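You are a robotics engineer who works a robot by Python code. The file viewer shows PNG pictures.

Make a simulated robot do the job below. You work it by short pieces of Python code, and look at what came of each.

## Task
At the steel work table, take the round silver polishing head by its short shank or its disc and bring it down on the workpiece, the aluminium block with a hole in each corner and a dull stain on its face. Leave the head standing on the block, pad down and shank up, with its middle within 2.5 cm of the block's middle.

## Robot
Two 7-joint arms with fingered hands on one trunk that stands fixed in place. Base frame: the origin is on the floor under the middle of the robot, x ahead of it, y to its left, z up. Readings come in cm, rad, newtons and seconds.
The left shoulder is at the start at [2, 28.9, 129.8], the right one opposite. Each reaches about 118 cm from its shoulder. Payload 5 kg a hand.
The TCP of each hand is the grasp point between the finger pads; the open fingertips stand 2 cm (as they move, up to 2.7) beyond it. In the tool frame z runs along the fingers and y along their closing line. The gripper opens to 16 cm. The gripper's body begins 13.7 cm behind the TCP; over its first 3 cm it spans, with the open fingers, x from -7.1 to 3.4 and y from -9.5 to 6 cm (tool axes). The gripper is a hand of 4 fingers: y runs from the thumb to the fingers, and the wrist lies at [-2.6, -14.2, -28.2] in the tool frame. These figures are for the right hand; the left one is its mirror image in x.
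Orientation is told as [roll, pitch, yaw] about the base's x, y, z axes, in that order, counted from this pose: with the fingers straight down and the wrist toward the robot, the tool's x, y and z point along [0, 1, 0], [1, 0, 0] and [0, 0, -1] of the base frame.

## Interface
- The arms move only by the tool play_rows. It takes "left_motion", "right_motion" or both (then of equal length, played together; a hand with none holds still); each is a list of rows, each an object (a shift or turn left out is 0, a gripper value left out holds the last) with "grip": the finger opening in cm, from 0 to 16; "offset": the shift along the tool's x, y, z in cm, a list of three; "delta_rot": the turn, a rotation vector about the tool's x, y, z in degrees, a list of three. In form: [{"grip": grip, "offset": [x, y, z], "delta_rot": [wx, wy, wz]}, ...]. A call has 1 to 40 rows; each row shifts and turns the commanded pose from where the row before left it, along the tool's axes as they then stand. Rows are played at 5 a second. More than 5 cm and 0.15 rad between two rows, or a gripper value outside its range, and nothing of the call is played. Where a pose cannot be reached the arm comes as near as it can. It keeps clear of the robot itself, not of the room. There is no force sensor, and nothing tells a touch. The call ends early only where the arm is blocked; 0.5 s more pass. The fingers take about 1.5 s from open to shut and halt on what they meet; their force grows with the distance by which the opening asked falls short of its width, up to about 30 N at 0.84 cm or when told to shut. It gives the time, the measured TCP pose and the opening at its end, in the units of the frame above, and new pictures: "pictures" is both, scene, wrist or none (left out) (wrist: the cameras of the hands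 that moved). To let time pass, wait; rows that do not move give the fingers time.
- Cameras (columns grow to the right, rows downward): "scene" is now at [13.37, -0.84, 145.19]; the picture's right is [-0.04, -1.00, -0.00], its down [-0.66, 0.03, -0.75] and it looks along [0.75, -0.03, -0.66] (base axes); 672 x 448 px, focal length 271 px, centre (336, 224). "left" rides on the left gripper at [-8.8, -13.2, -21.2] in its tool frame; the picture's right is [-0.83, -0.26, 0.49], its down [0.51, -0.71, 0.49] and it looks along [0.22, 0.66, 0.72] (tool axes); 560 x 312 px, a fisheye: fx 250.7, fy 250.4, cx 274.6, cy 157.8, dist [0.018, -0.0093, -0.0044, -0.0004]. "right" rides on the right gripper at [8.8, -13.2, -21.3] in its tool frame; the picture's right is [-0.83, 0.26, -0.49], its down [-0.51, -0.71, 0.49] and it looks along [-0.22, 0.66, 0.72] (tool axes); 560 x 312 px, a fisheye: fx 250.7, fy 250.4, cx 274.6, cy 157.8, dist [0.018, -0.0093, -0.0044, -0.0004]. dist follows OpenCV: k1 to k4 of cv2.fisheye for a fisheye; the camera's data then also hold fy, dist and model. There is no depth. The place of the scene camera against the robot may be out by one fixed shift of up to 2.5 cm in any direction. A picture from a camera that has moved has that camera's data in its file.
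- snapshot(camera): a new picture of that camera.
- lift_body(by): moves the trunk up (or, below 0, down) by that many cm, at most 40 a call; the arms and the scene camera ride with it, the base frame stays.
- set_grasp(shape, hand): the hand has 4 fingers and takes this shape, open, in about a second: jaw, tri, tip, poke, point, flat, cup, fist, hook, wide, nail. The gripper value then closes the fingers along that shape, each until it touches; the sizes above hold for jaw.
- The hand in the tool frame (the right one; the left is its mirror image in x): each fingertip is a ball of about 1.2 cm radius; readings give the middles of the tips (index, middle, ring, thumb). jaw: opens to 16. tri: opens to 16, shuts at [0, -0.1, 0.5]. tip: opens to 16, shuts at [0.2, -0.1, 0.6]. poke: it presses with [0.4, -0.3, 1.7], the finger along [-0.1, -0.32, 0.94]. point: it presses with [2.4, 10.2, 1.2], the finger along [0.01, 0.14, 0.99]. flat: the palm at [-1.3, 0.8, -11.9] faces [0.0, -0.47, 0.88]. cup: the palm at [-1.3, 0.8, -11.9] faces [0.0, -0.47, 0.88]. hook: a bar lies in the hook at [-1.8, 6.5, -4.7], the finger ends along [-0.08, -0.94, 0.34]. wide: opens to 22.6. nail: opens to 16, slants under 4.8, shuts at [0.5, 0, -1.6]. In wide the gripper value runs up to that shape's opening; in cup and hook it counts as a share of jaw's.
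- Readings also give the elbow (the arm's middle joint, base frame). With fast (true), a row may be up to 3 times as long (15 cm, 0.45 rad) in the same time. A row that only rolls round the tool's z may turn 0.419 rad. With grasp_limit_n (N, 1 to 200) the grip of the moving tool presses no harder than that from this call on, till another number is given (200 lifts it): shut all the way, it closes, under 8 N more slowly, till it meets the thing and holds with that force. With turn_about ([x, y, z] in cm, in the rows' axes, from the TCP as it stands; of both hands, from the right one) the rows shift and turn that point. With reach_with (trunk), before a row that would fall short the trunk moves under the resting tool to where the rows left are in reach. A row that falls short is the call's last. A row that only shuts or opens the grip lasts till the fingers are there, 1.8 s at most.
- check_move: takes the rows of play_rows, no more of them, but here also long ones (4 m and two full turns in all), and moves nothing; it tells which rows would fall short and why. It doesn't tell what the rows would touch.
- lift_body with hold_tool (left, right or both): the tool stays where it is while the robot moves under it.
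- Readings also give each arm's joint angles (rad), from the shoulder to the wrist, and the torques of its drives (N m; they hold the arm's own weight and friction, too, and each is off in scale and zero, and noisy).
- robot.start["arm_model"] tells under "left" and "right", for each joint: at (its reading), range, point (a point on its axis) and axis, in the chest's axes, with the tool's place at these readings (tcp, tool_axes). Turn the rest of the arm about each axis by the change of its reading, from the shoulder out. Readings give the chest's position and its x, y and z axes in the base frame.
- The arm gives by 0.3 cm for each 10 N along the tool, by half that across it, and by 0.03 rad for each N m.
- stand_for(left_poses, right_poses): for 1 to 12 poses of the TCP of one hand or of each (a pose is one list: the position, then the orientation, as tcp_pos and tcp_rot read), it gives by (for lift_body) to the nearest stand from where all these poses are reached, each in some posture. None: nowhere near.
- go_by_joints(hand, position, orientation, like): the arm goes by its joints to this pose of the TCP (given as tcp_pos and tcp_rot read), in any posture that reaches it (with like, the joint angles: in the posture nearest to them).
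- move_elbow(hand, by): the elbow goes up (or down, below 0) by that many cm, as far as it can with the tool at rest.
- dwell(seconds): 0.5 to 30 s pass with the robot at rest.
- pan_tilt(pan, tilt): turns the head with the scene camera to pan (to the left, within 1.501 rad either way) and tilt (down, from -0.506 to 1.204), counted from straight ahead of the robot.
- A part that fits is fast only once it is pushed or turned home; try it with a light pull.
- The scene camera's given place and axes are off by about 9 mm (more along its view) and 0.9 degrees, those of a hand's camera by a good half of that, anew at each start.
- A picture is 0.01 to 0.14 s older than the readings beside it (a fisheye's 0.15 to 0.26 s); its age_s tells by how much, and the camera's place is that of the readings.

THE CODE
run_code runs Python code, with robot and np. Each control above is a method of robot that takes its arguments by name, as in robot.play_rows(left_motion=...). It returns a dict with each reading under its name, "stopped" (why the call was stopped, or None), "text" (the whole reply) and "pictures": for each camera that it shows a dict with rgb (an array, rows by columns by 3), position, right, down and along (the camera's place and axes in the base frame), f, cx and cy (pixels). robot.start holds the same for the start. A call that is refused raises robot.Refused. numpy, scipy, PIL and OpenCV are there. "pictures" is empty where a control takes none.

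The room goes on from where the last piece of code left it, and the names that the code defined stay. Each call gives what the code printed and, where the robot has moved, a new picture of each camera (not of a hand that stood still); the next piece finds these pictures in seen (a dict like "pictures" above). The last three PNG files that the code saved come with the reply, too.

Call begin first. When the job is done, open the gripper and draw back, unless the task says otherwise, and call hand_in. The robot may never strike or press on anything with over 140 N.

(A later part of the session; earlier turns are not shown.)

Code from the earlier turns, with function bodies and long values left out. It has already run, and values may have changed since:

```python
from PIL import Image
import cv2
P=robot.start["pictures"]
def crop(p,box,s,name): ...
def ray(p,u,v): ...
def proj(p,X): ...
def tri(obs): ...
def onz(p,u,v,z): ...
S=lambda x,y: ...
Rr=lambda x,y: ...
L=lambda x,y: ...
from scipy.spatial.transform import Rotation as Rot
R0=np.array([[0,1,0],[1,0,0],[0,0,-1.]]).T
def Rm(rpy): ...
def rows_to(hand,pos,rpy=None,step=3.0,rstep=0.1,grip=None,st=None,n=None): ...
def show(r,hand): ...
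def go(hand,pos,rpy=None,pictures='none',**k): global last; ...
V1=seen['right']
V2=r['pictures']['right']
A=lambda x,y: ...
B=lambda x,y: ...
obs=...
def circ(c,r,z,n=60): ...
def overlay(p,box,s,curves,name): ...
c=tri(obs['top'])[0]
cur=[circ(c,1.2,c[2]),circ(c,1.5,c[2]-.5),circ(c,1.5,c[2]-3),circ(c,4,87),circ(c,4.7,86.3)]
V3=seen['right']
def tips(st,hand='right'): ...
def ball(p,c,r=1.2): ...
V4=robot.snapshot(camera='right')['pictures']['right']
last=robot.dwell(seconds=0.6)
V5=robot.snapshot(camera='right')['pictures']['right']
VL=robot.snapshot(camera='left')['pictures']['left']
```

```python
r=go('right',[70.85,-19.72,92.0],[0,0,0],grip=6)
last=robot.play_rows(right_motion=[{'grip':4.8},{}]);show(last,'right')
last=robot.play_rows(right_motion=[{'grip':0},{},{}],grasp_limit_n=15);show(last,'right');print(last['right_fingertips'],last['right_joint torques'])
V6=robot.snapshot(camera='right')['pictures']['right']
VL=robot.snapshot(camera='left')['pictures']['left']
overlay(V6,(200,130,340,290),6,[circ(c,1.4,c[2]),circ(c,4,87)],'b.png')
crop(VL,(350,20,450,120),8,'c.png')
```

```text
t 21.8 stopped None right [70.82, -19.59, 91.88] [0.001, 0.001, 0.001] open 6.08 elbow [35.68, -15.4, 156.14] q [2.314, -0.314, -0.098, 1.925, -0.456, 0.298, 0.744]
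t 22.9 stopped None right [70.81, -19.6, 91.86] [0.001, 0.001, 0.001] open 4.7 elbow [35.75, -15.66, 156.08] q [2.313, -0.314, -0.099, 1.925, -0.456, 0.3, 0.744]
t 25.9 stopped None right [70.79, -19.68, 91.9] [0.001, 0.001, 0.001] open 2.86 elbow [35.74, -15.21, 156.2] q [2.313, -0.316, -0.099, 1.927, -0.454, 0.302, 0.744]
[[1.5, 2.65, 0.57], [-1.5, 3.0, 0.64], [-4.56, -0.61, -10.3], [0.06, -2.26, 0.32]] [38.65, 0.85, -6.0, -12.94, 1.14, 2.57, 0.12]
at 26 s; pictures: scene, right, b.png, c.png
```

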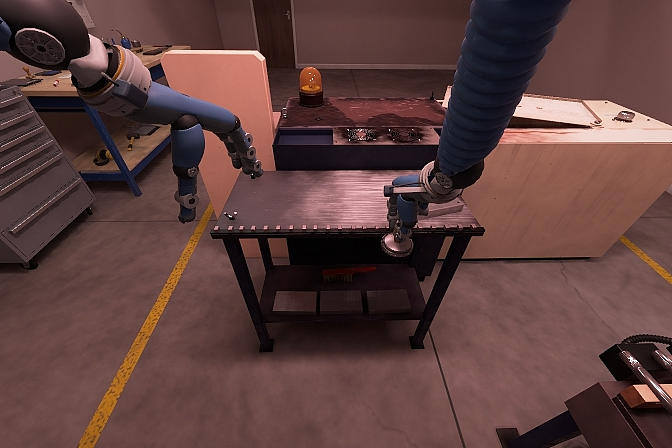

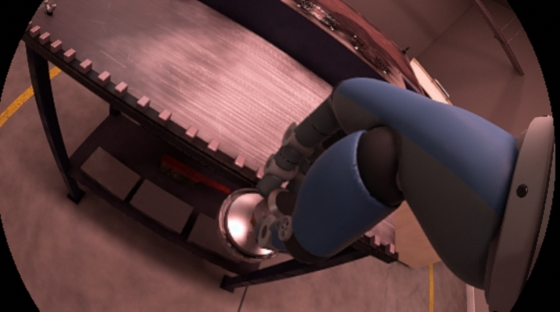

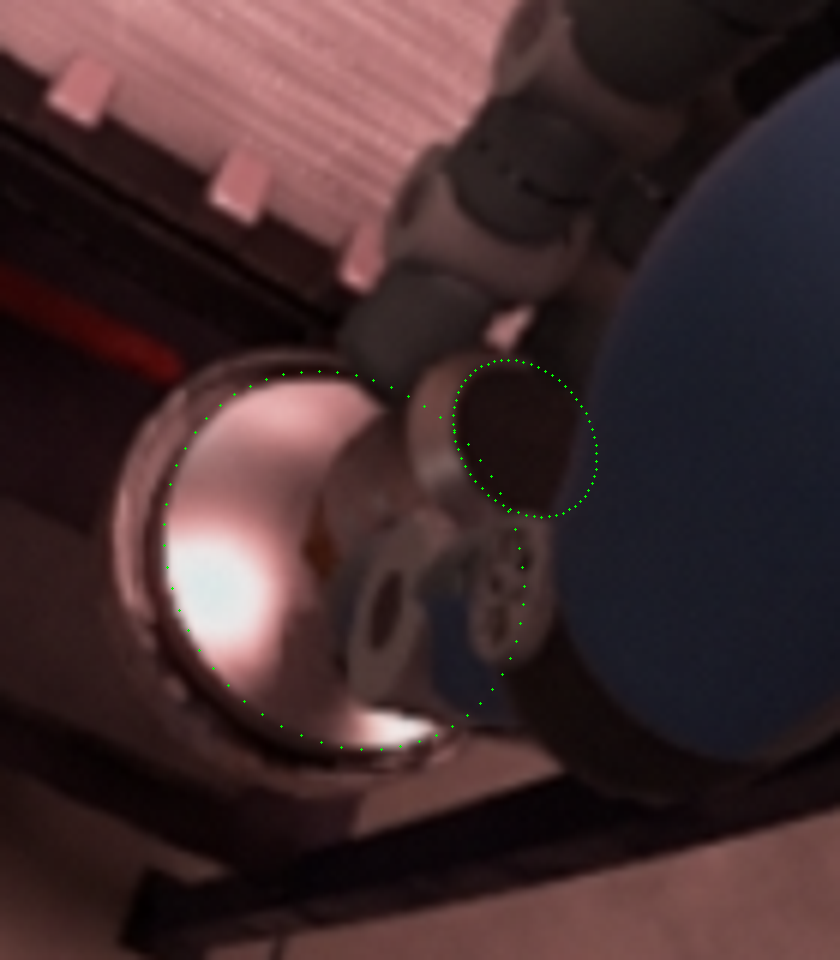

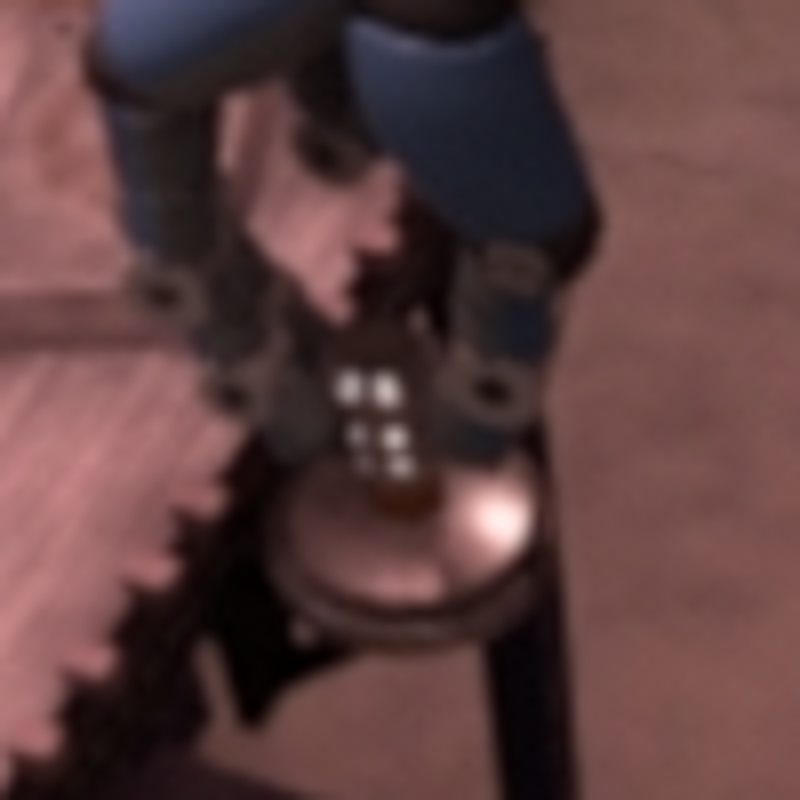

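```python
last=robot.play_rows(right_motion=[{'grip':0},{}],grasp_limit_n=25);show(last,'right');print(last['right_fingertips'])
G=last
last=robot.play_rows(right_motion=[{'offset':[0,0,-0.5]}]*5+[{}]*2);show(last,'right');print(last['right_fingertips'],last['right_joint torques'])
V7=robot.snapshot(camera='right')['pictures']['right']
VL=robot.snapshot(camera='left')['pictures']['left']
dz=np.array(last['right_tcp_pos'])-np.array(G['right_tcp_pos']);c2=c+dz
overlay(V7,(200,130,340,290),6,[circ(c2,1.4,c2[2]),circ(c2,4,87+dz[2])],'b.png')
crop(VL,(350,20,450,120),8,'c.png')
```

```text
t 26.5 stopped None right [70.9, -19.63, 91.96] [0.003, 0.001, 0.001] open 2.62 elbow [35.66, -15.46, 156.28] q [2.314, -0.314, -0.099, 1.927, -0.456, 0.3, 0.744]
[[1.59, 2.48, 0.65], [-1.6, 3.0, 0.61], [-4.56, -0.61, -10.3], [-0.05, -2.21, 0.39]]
t 28.1 stopped None right [70.75, -19.47, 94.47] [0.003, 0.001, 0.001] open 2.56 elbow [34.15, -16.35, 158.33] q [2.37, -0.288, -0.072, 1.939, -0.476, 0.257, 0.74]
[[1.59, 2.48, 0.65], [-1.6, 3.0, 0.61], [-4.56, -0.61, -10.3], [-0.05, -2.21, 0.39]] [37.41, 2.79, -5.82, -16.08, 0.81, 2.77, 0.21]
at 28 s; pictures: scene, right, b.png, c.png
```

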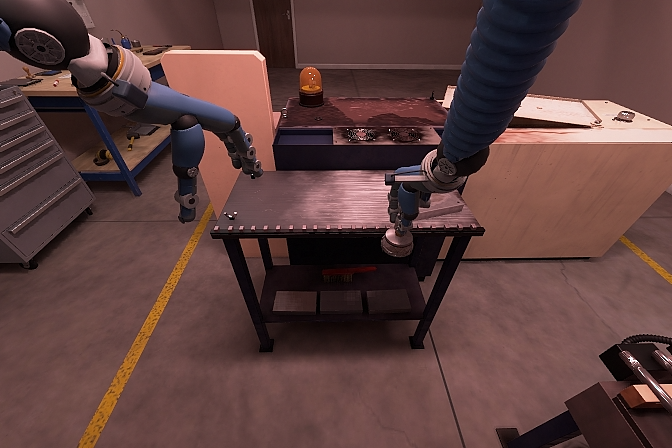

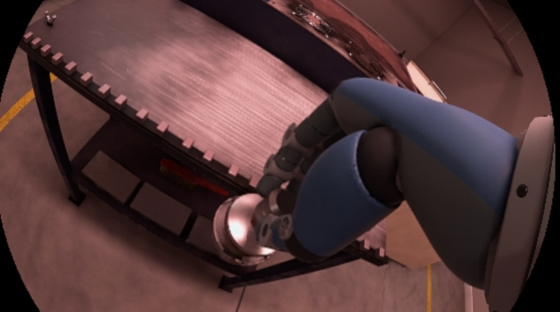

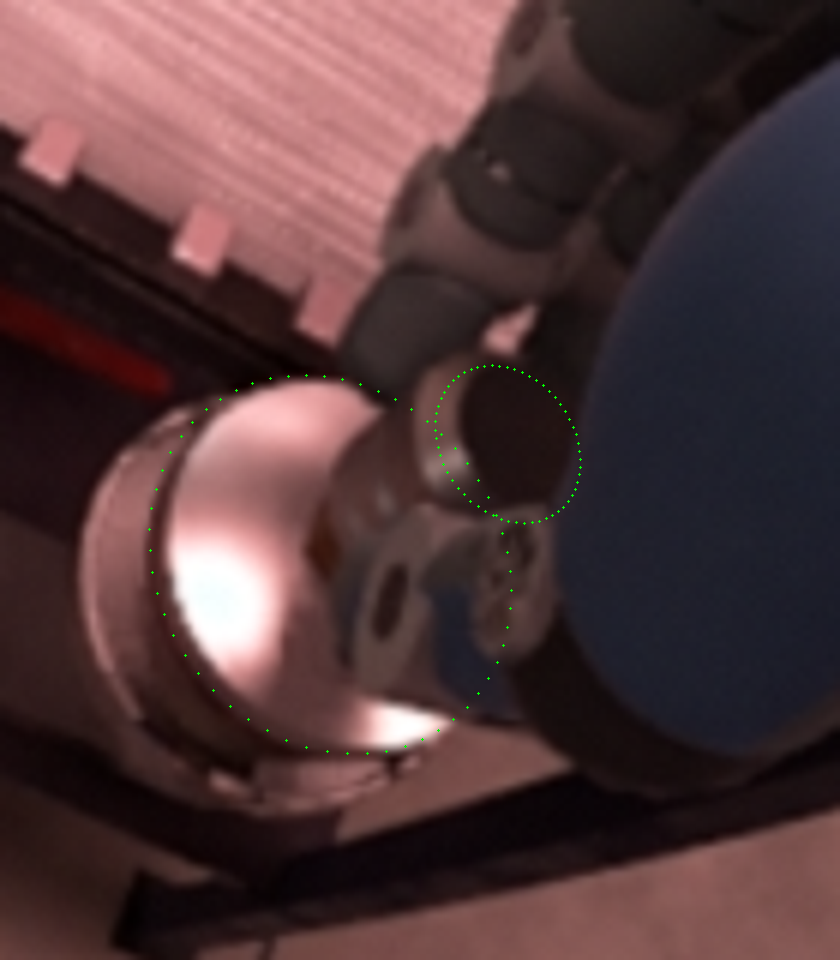

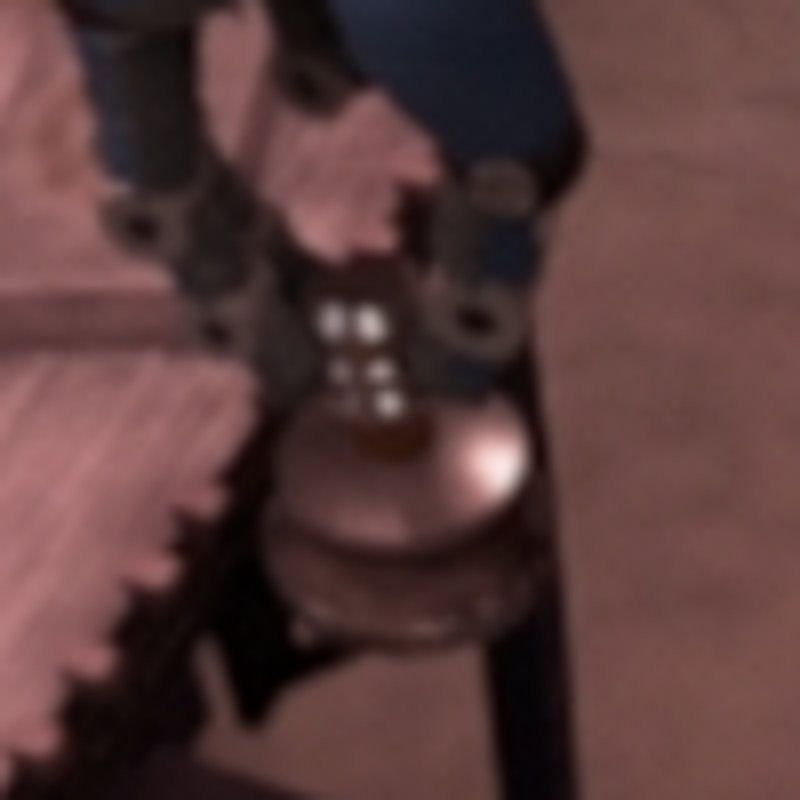

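```python
r=go('right',[70.8,-19.6,103],[0,0,0],step=1.5)
# left camera pose planning
camL=np.array([-8.8,-13.2,-21.2]);CL=np.array([[-0.83,-0.26,0.49],[0.51,-0.71,0.49],[0.22,0.66,0.72]]).T
def to_rpy(R): return Rot.from_matrix(R@R0.T).as_euler('xyz')
for pos,rpy in [([66,8,100],[0,-0.6,-1.0]),([70,10,100],[0,-0.7,-1.0]),([68,12,102],[0,-0.6,-0.8]),([74,12,102],[0,-0.7,-0.9])]:
    R=Rm(rpy);cp=np.array(pos)+R@camL;C=R@CL
    p=dict(P['left']);p.update(position=cp,right=C[:,0],down=C[:,1],along=C[:,2])
    print(pos,rpy,'cam',cp.round(1),'wrist',(pos+R@np.array([2.6,-14.2,-28.2])).round(1),proj(p,[[90,-35,88],[70.8,-19.6,97]]).round())
    print(robot.check_move(left_motion=rows_to('left',pos,rpy))['text'])
```

```text
t 29.8 stopped None right [70.84, -19.78, 103.02] [-0.001, 0.001, -0.001] open 2.56 elbow [30.13, -21.23, 163.82] q [2.536, -0.18, 0.012, 1.951, -0.536, 0.086, 0.709]
[66, 8, 100] [0, -0.6, -1.0] cam [ 46.2  22.5 110. ] wrist [ 53.3  32.7 115.3] [[314. 153.]
 [335. 130.]]
every row is in reach
left fingertips at the last pose, as now bent (base frame): [[69.2, 0.8, 104.8], [71.8, 2.3, 104.8], [74.1, 4.0, 105.3], [61.9, 14.2, 94.5]]
[70, 10, 100] [0, -0.7, -1.0] cam [ 49.8  25.2 107.7] wrist [ 56.5  35.8 112.4] [[336. 160.]
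 [360. 130.]]
every row is in reach
left fingertips at the last pose, as now bent (base frame): [[72.9, 3.2, 105.5], [75.5, 4.7, 105.5], [77.8, 6.5, 106.0], [66.2, 15.7, 93.8]]
[68, 12, 102] [0, -0.6, -0.8] cam [ 45.8  22.3 112. ] wrist [ 50.6  33.6 117.3] [[357. 134.]
 [379. 116.]]
every row is in reach
left fingertips at the last pose, as now bent (base frame): [[72.6, 5.6, 106.8], [74.8, 7.5, 106.7], [76.7, 9.7, 107.3], [62.7, 17.3, 96.5]]
[74, 12, 102] [0, -0.7, -0.9] cam [ 52.3  25.1 109.7] wrist [ 58.   36.4 114.4] [[367. 151.]
 [398. 122.]]
every row is in reach
left fingertips at the last pose, as now bent (base frame): [[77.6, 5.5, 107.5], [80.0, 7.3, 107.5], [82.1, 9.3, 108.0], [69.6, 17.3, 95.8]]
at 30 s; pictures: scene, right
```

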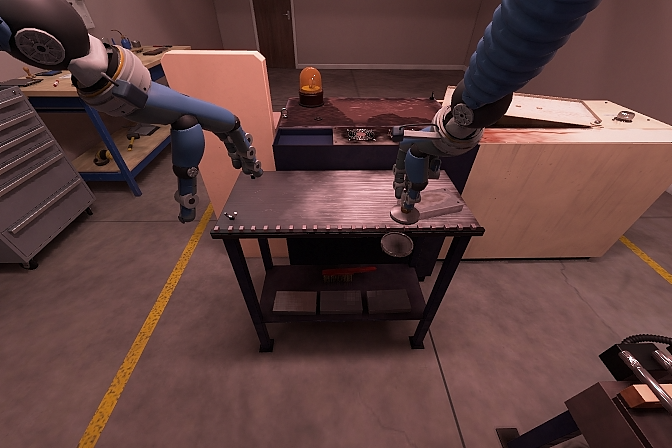

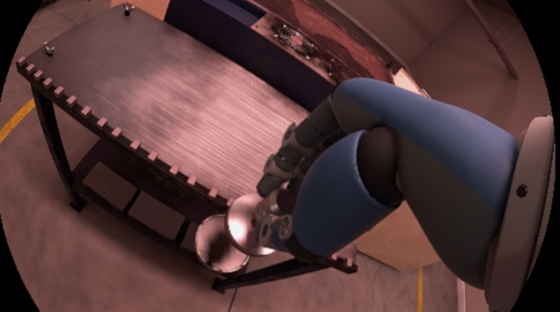

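```python
for z in (87.9,88.2):
    H=[onz(*Rr(*q),z) for q in [(660,135),(595,220),(935,346),(970,253)]];print(z,np.mean(H,0))
    H=[onz(*L(*q),z) for q in [(218,314),(349,389),(531,178),(403,119)]];print(z,np.mean(H,0))
print(robot.check_move(right_motion=rows_to('right',[89.7,-35,96],[0,0,0]))['text'])
r=go('right',[89.7,-35,102],[0,0,0],step=1.5);print(r['right_fingertips'])
for pos,rpy in [([78,-2,102],[0,-0.8,-0.75]),([80,-4,102],[0,-0.8,-0.7])]:
    R=Rm(rpy);cp=np.array(pos)+R@camL;C=R@CL
    p=dict(P['left']);p.update(position=cp,right=C[:,0],down=C[:,1],along=C[:,2])
    print(pos,rpy,'cam',cp.round(1),'wrist',(pos+R@np.array([2.6,-14.2,-28.2])).round(1),proj(p,[[90,-35,88],[90,-35,100]]).round())
    print(robot.check_move(left_motion=rows_to('left',pos,rpy))['text'])
```

```text
87.9 [ 90.04 -34.65  87.9 ]
87.9 [ 90.7875 -35.4225  87.9   ]
88.2 [ 89.675 -34.805  88.2  ]
88.2 [ 90.5525 -35.2425  88.2   ]
every row is in reach
right fingertips at the last pose, as now bent (base frame): [[92.3, -33.4, 95.4], [92.9, -36.5, 95.4], [89.2, -39.5, 106.3], [87.6, -34.9, 95.6]]
t 34.4 stopped None right [89.72, -34.95, 102.0] [0.002, 0.0, 0.0] open 2.69 elbow [38.87, -41.0, 151.94] q [2.194, 0.29, 0.204, 1.292, -0.67, -0.312, 0.353]
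[[1.59, 2.48, 0.65], [-1.56, 2.96, 0.56], [-4.56, -0.61, -10.3], [-0.08, -2.21, 0.42]]
[78, -2, 102] [0, -0.8, -0.75] cam [ 54.1   8.2 107.3] wrist [ 57.7  20.4 111.5] [[387. 179.]
 [362. 133.]]
every row is in reach
left fingertips at the last pose, as now bent (base frame): [[82.1, -7.5, 108.3], [84.2, -5.4, 108.2], [85.9, -3.0, 108.7], [73.3, 2.1, 95.2]]
[80, -4, 102] [0, -0.8, -0.7] cam [ 55.7   5.  107.3] wrist [ 58.6  17.4 111.5] [[396. 180.]
 [370. 131.]]
every row is in reach
left fingertips at the last pose, as now bent (base frame): [[84.3, -9.3, 108.2], [86.4, -7.1, 108.2], [88.0, -4.6, 108.7], [75.1, -0.1, 95.2]]
at 34 s; pictures: scene, right
```

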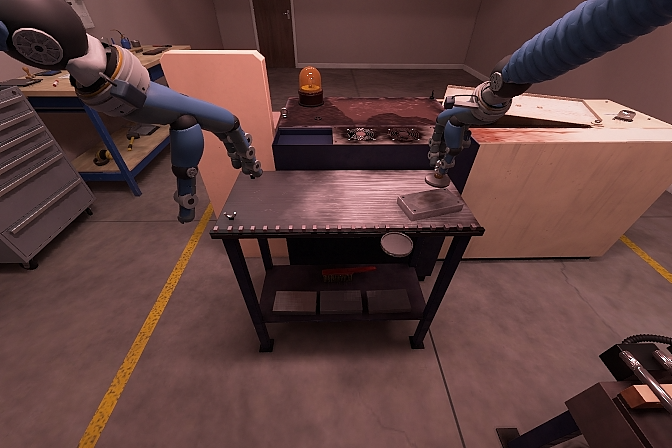

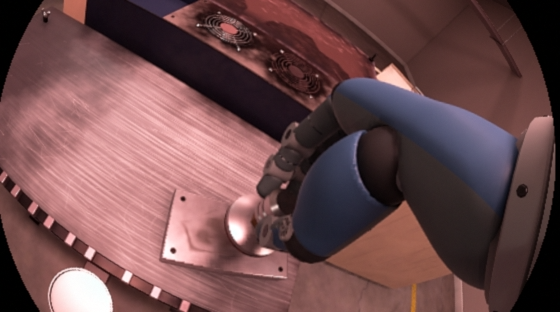

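```python
V8=seen['right']
r=go('left',[80,-4,103],[0,-0.8,-0.7],step=2.5)
last=robot.dwell(seconds=0.6)
VL2=robot.snapshot(camera='left')['pictures']['left']
crop(VL2,(330,110,450,220),8,'c.png')
crop(V8,(150,170,310,300),6,'b.png')
```

```text
t 38.2 stopped None left [80.01, -4.01, 103.01] [-0.005, -0.799, -0.7] open 15.97 elbow [38.7, 53.46, 121.31] q [1.344, 0.654, 1.489, 1.794, -0.307, 0.463, -1.424]
at 39 s; pictures: scene, left, c.png, b.png
```

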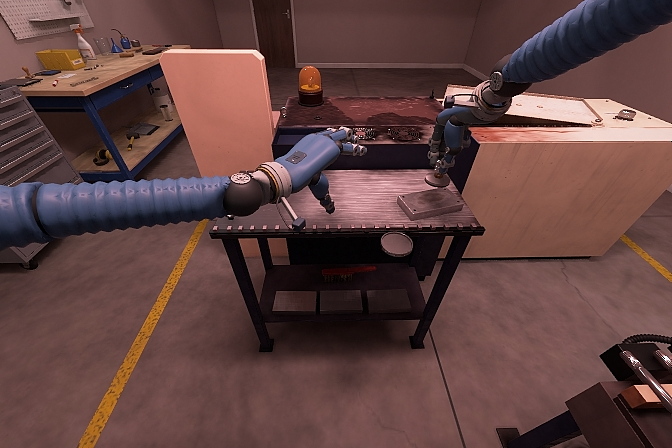

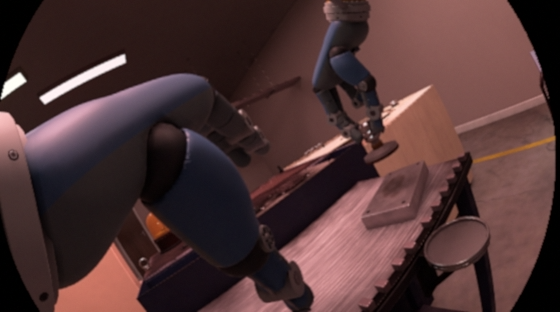

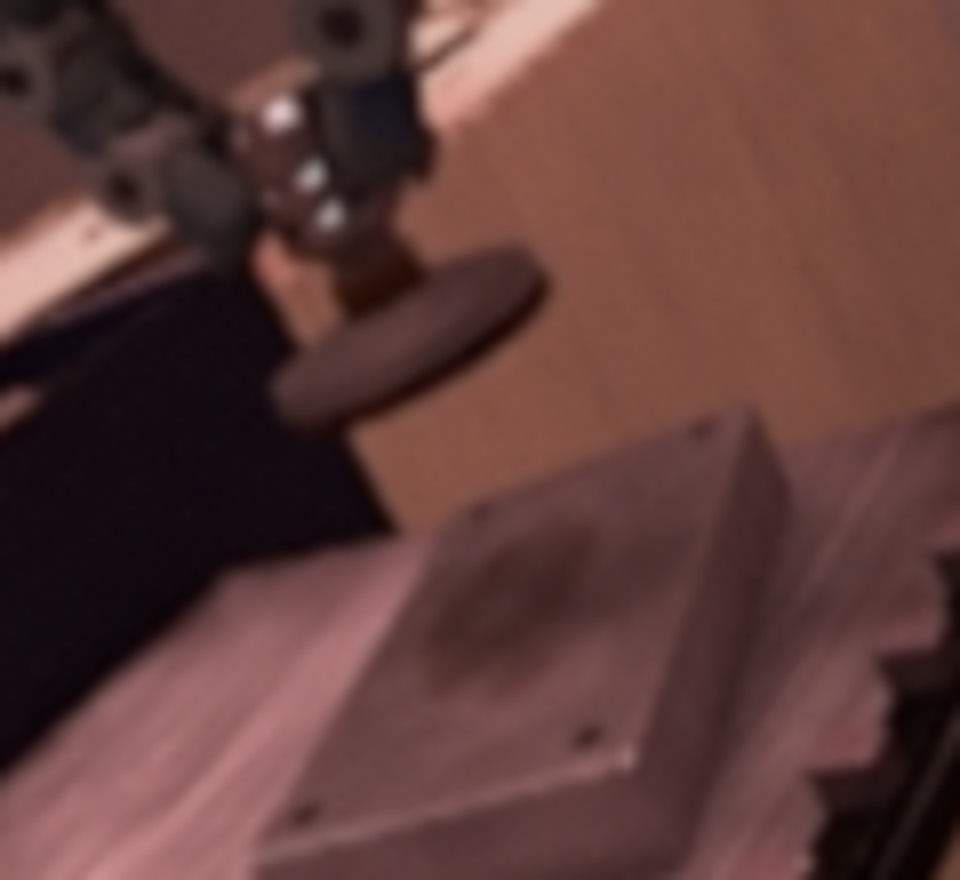

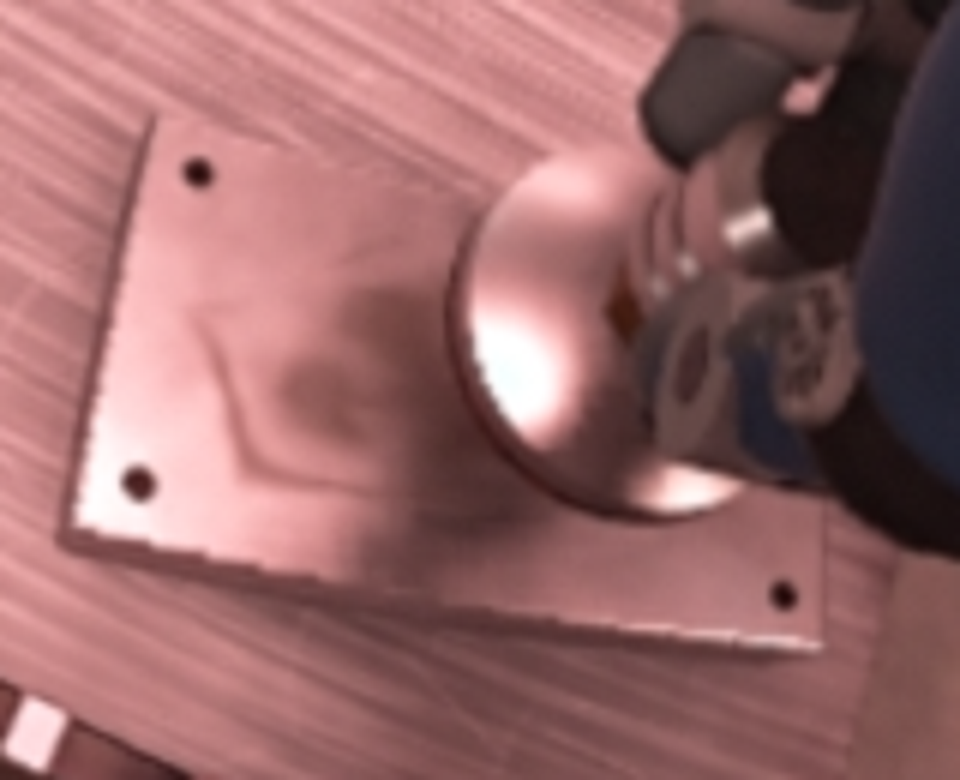

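```python
E=lambda x,y:(V8,150+x/6-.5,170+y/6-.5)
F=lambda x,y:(VL2,330+x/8-.5,110+y/8-.5)
print('right only')
a1=tri([Rr(660,135),A(740,98),B(821,216),E(198,172)]);a2=tri([Rr(595,220),A(715,285),B(809,342),E(139,483)]);a3=tri([Rr(935,346),E(783,595)])
print(a1,a2,a3,(a1[0]+a3[0])/2)
print('left only')
b=[tri([L(*u),F(*v)]) for u,v in zip([(218,314),(349,389),(531,178),(403,119)],[(306,813),(586,739),(703,431),(484,513)])];print(b,np.mean([q[0] for q in b],0))
print('mixed')
b=[tri([E(*u),F(*v)]) for u,v in zip([(198,172),(139,483),(783,595)],[(306,813),(586,739),(703,431)])];print(b,(b[0][0]+b[2][0])/2)
T=np.array(last['right_tcp_pos']);hc=T+[0.3,-0.05,0]
overlay(VL2,(350,110,430,190),12,[circ(hc,4,T[2]-5,80),circ(hc,4,T[2]-6,80)]+[ball(VL2,t) for t in tips(last)[[0,3]]],'c.png')
```

```text
right only
(array([ 91.97, -25.4 ,  87.65]), [np.float64(0.2), np.float64(0.07), np.float64(0.24), np.float64(0.15)]) (array([ 84.21, -27.58,  87.76]), [np.float64(0.17), np.float64(0.09), np.float64(0.2), np.float64(0.11)]) (array([ 88.76, -43.9 ,  87.68]), [np.float64(0.1), np.float64(0.1)]) [ 90.365 -34.65   87.665]
left only
[(array([ 92.54, -26.13,  87.77]), [np.float64(0.09), np.float64(0.09)]), (array([ 84.98, -28.47,  87.58]), [np.float64(0.11), np.float64(0.11)]), (array([ 89.5 , -44.91,  87.6 ]), [np.float64(0.11), np.float64(0.11)]), (array([ 97.24, -42.69,  87.62]), [np.float64(0.02), np.float64(0.02)])] [ 91.065  -35.55    87.6425]
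mixed
[(array([ 91.85, -25.4 ,  88.24]), [np.float64(0.03), np.float64(0.03)]), (array([ 84.25, -27.53,  88.17]), [np.float64(0.03), np.float64(0.03)]), (array([ 88.75, -43.73,  88.11]), [np.float64(0.07), np.float64(0.07)])] [ 90.3   -34.565  88.175]
at 39 s; pictures: c.png
```

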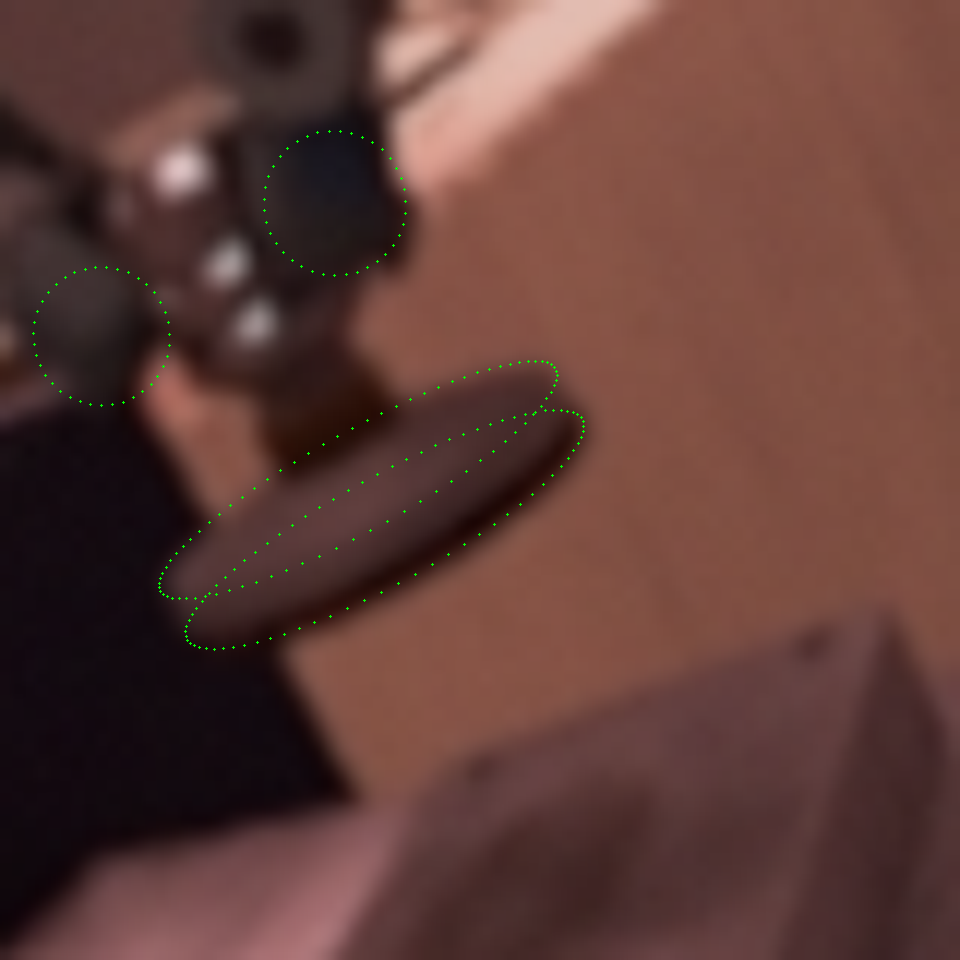

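```python
r=go('right',[90.1,-34.85,95.3],[0,0,0],step=1.2)
print(r['right_joint torques'])
for i in range(3):
    last=robot.play_rows(right_motion=[{'offset':[0,0,0.3]},{},{}]);print(last['right_tcp_pos'],last['right_tcp_rot'],last['right_joint torques'],last['right_fingertips'])
VL3=robot.snapshot(camera='left')['pictures']['left']
crop(VL3,(350,130,440,230),9,'c.png')
V9=robot.snapshot(camera='right')['pictures']['right']
crop(V9,(150,150,320,300),6,'b.png')
```

```text
t 41.3 stopped None right [90.16, -34.9, 95.36] [-0.003, -0.003, -0.001] open 2.68 elbow [41.07, -39.56, 148.84] q [2.1, 0.253, 0.164, 1.274, -0.677, -0.216, 0.391]
[49.24, -7.52, 4.94, -22.62, 0.14, 3.58, 0.25]
[90.25, -34.74, 95.08] [-0.003, -0.003, -0.001] [48.99, -8.91, 4.68, -20.74, 0.16, 3.52, 0.15] [[1.5, 2.43, 0.66], [-1.56, 2.96, 0.56], [-4.56, -0.61, -10.3], [-0.03, -2.29, 0.43]]
[90.17, -34.78, 94.8] [-0.003, -0.003, -0.001] [49.83, -8.3, 4.92, -21.64, -0.01, 3.68, 0.04] [[1.5, 2.43, 0.66], [-1.56, 2.96, 0.56], [-4.56, -0.61, -10.3], [-0.03, -2.29, 0.43]]
[90.1, -34.81, 94.51] [-0.003, -0.003, -0.001] [49.13, -9.69, 3.79, -20.99, 0.09, 3.54, 0.18] [[1.5, 2.43, 0.66], [-1.56, 2.96, 0.56], [-4.56, -0.61, -10.3], [-0.03, -2.29, 0.43]]
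at 44 s; pictures: scene, right, c.png, b.png
```

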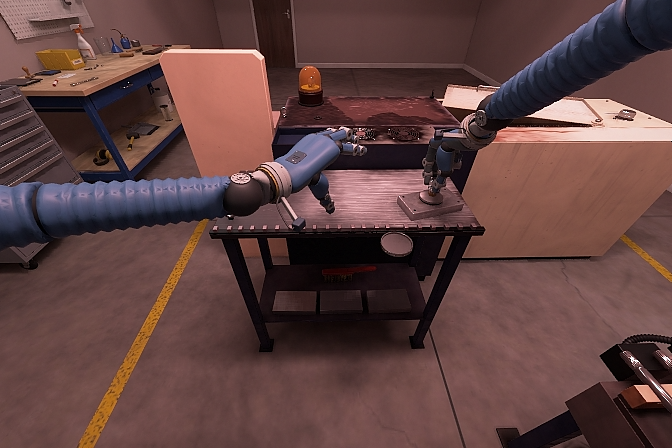

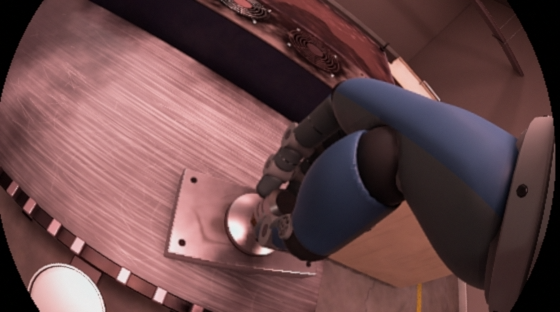

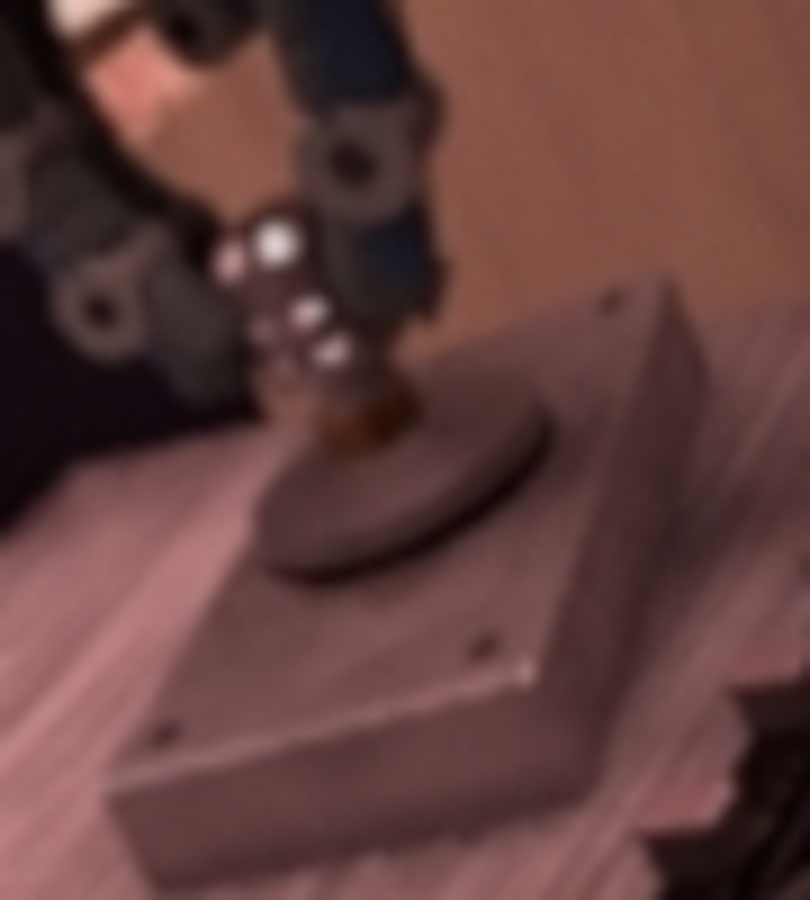

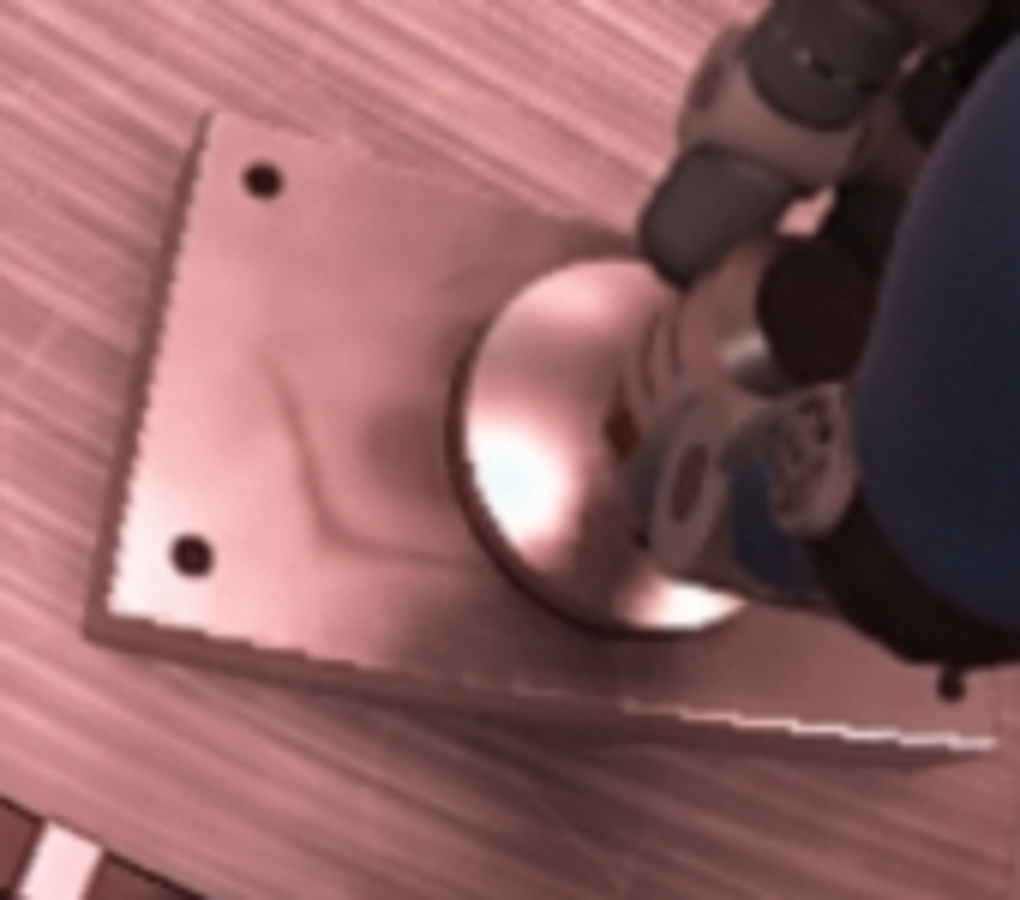

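```python
for i in range(6):
    last=robot.play_rows(right_motion=[{'offset':[0,0,0.2]},{},{}]);tq=last['right_joint torques'];print(last['right_tcp_pos'],last['right_tcp_rot'],tq,last['right_fingertips'])
    if tq[0]<45.5 or tq[5]<2.9: break
VL3=robot.snapshot(camera='left')['pictures']['left']
crop(VL3,(350,130,440,230),9,'c.png')
V9=robot.snapshot(camera='right')['pictures']['right']
crop(V9,(150,150,320,300),6,'b.png')
```

```text
[90.27, -34.86, 94.36] [-0.003, -0.003, -0.001] [47.44, -8.14, 5.93, -22.21, 0.09, 3.39, 0.04] [[1.5, 2.43, 0.66], [-1.56, 2.96, 0.56], [-4.56, -0.61, -10.3], [-0.03, -2.29, 0.43]]
[90.28, -34.81, 94.34] [-0.003, -0.005, -0.001] [44.45, -7.76, 5.09, -17.94, 0.23, 2.74, 0.13] [[1.5, 2.43, 0.66], [-1.56, 2.96, 0.56], [-4.56, -0.61, -10.3], [-0.03, -2.29, 0.43]]
at 45 s; pictures: scene, c.png, b.png
```

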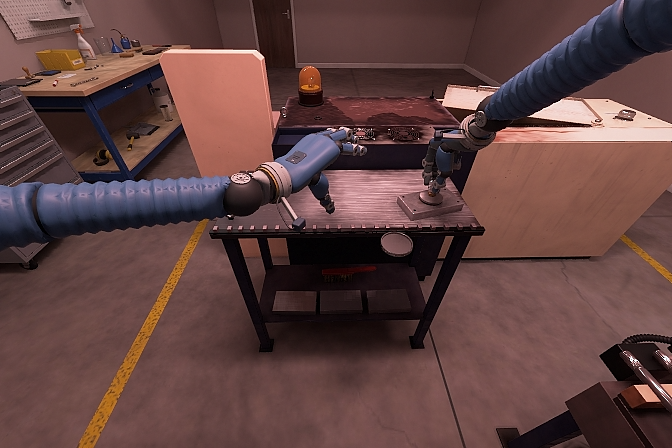

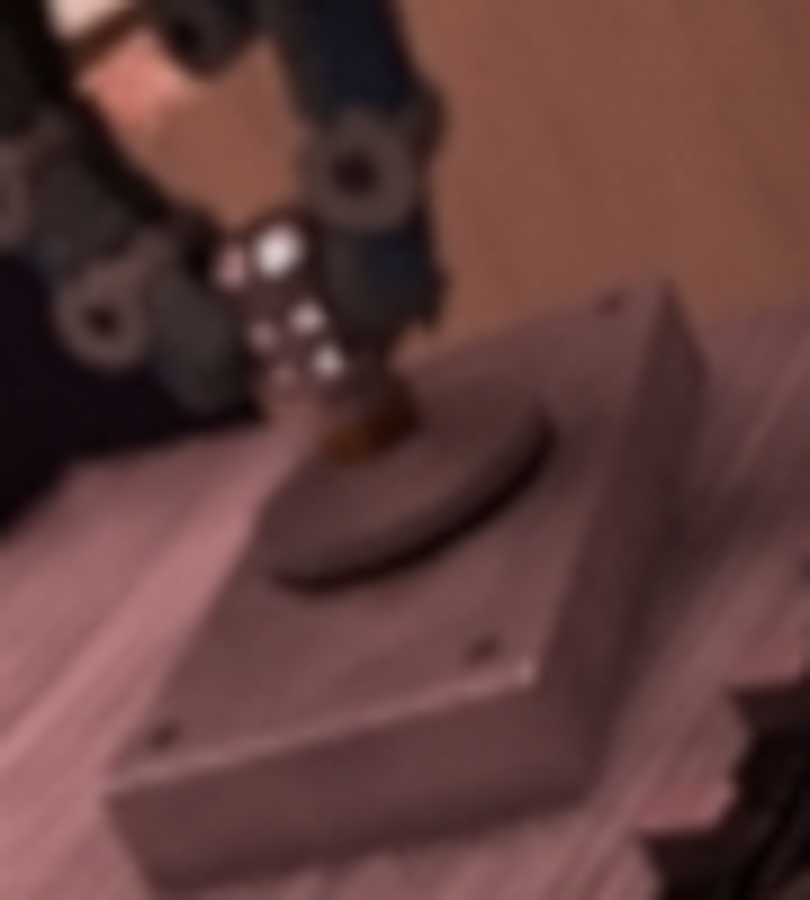

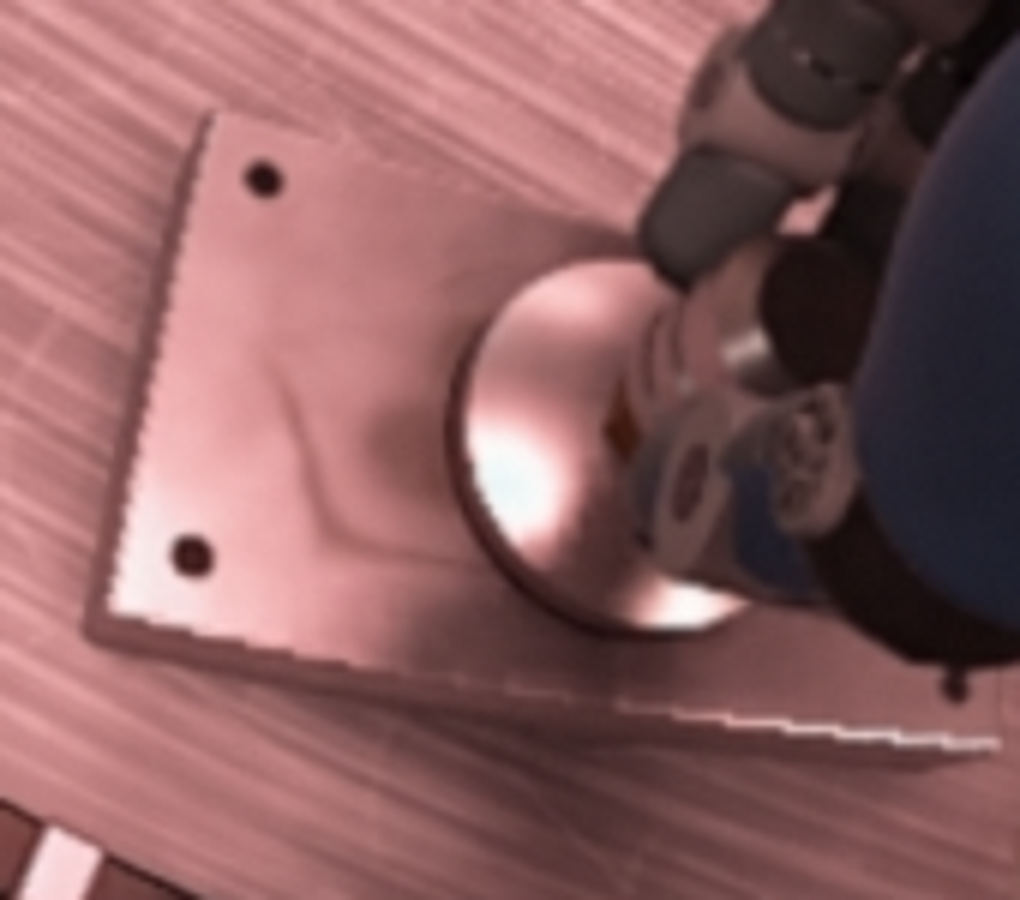

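```python
last=robot.play_rows(right_motion=[{'grip':g} for g in (3.2,3.8,4.5,5.5,7,9)]+[{}]);show(last,'right');print(last['right_fingertips'])
VL3=robot.snapshot(camera='left')['pictures']['left']
crop(VL3,(350,130,440,230),9,'c.png')
V9=robot.snapshot(camera='right')['pictures']['right']
crop(V9,(150,150,320,300),6,'b.png')
```

```text
t 48.7 stopped None right [90.16, -34.87, 94.12] [-0.005, -0.005, -0.001] open 8.63 elbow [41.65, -39.17, 147.9] q [2.08, 0.246, 0.157, 1.267, -0.674, -0.199, 0.394]
[[1.51, 5.72, 0.61], [-1.45, 5.71, 0.6], [-4.61, -1.1, -8.67], [0.04, -5.84, 0.54]]
at 49 s; pictures: scene, right, c.png, b.png
```

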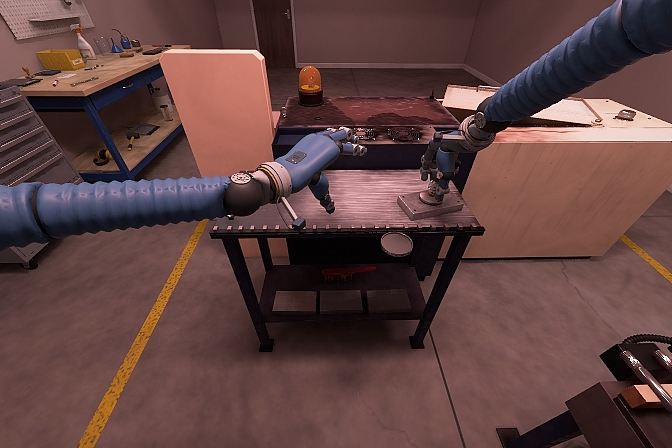

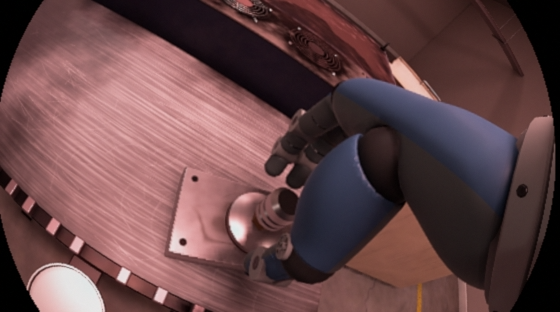

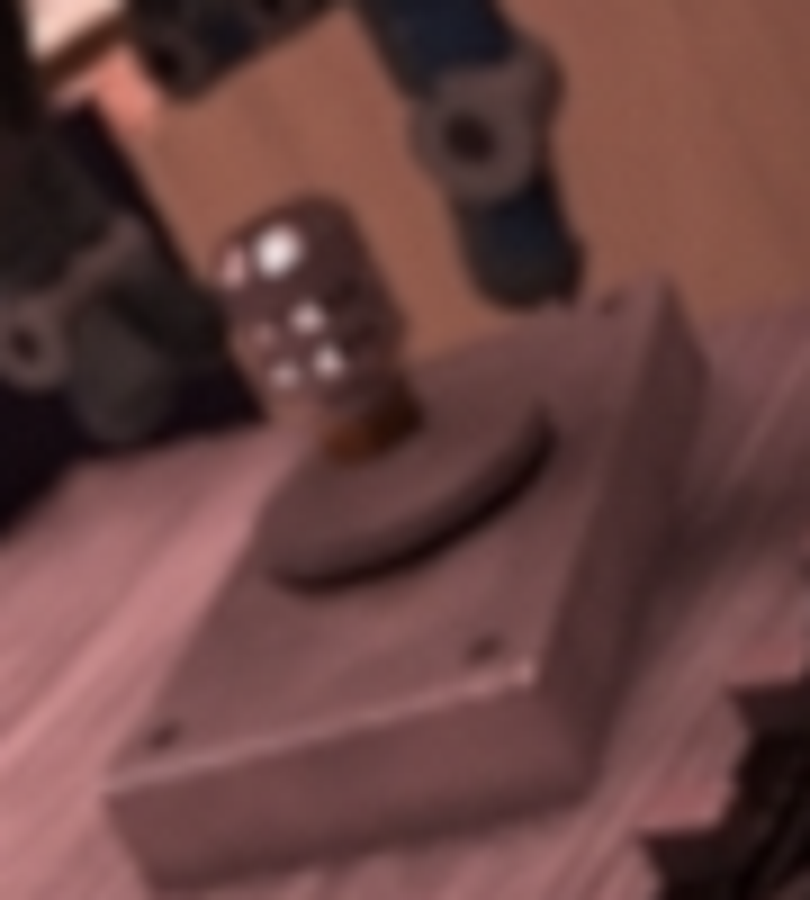

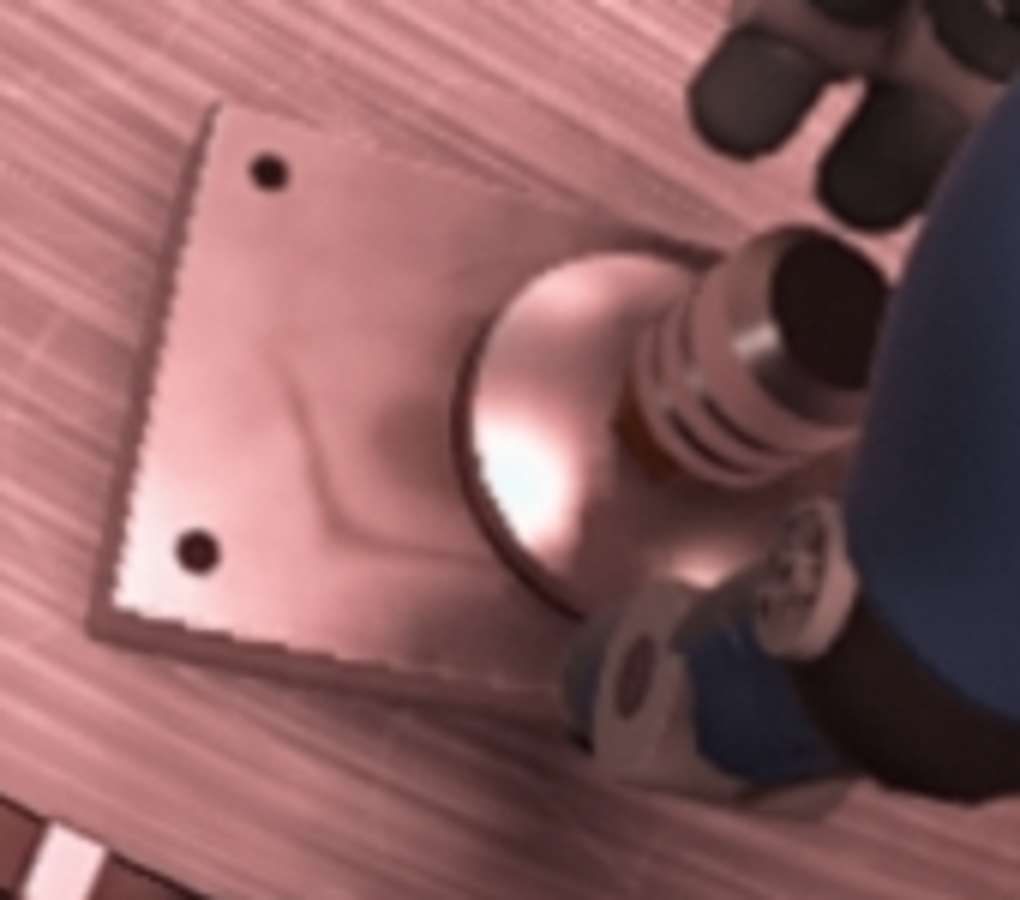

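```python
go('right',[90.1,-34.85,108],[0,0,0],step=1.5)
go('right',[76,-50,110],[0,0,0],grip=16)
go('left',[62,18,112],[0,0,-0.4],step=2.5)
last=robot.dwell(seconds=2)
VF=robot.snapshot(camera='right')['pictures']['right']
SF=robot.snapshot(camera='scene')['pictures']['scene']
uv=proj(VF,[90.3,-34.8,90])[0];bx=(int(uv[0])-70,int(uv[1])-55,int(uv[0])+70,int(uv[1])+55);print(bx)
crop(VF,bx,7,'b.png');crop(SF,(340,160,500,280),6,'a.png')
```

```text
t 51.2 stopped None right [90.26, -34.62, 107.95] [-0.003, 0.0, -0.001] open 8.64 elbow [37.17, -41.44, 154.34] q [2.253, 0.302, 0.248, 1.26, -0.677, -0.422, 0.335]
t 53.9 stopped None right [75.84, -50.43, 109.88] [0.002, 0.004, 0.0] open 15.95 elbow [24.66, -53.89, 159.35] q [2.58, 0.6, 0.051, 1.634, -0.815, -0.342, 0.232]
t 57.0 stopped None left [62.02, 17.92, 111.92] [-0.007, -0.001, -0.401] open 15.97 elbow [26.28, 58.31, 153.67] q [2.409, 0.777, 0.812, 2.121, 1.461, 0.744, -2.175]
(109, 88, 249, 198)
at 59 s; pictures: scene, right, left, b.png, a.png
```

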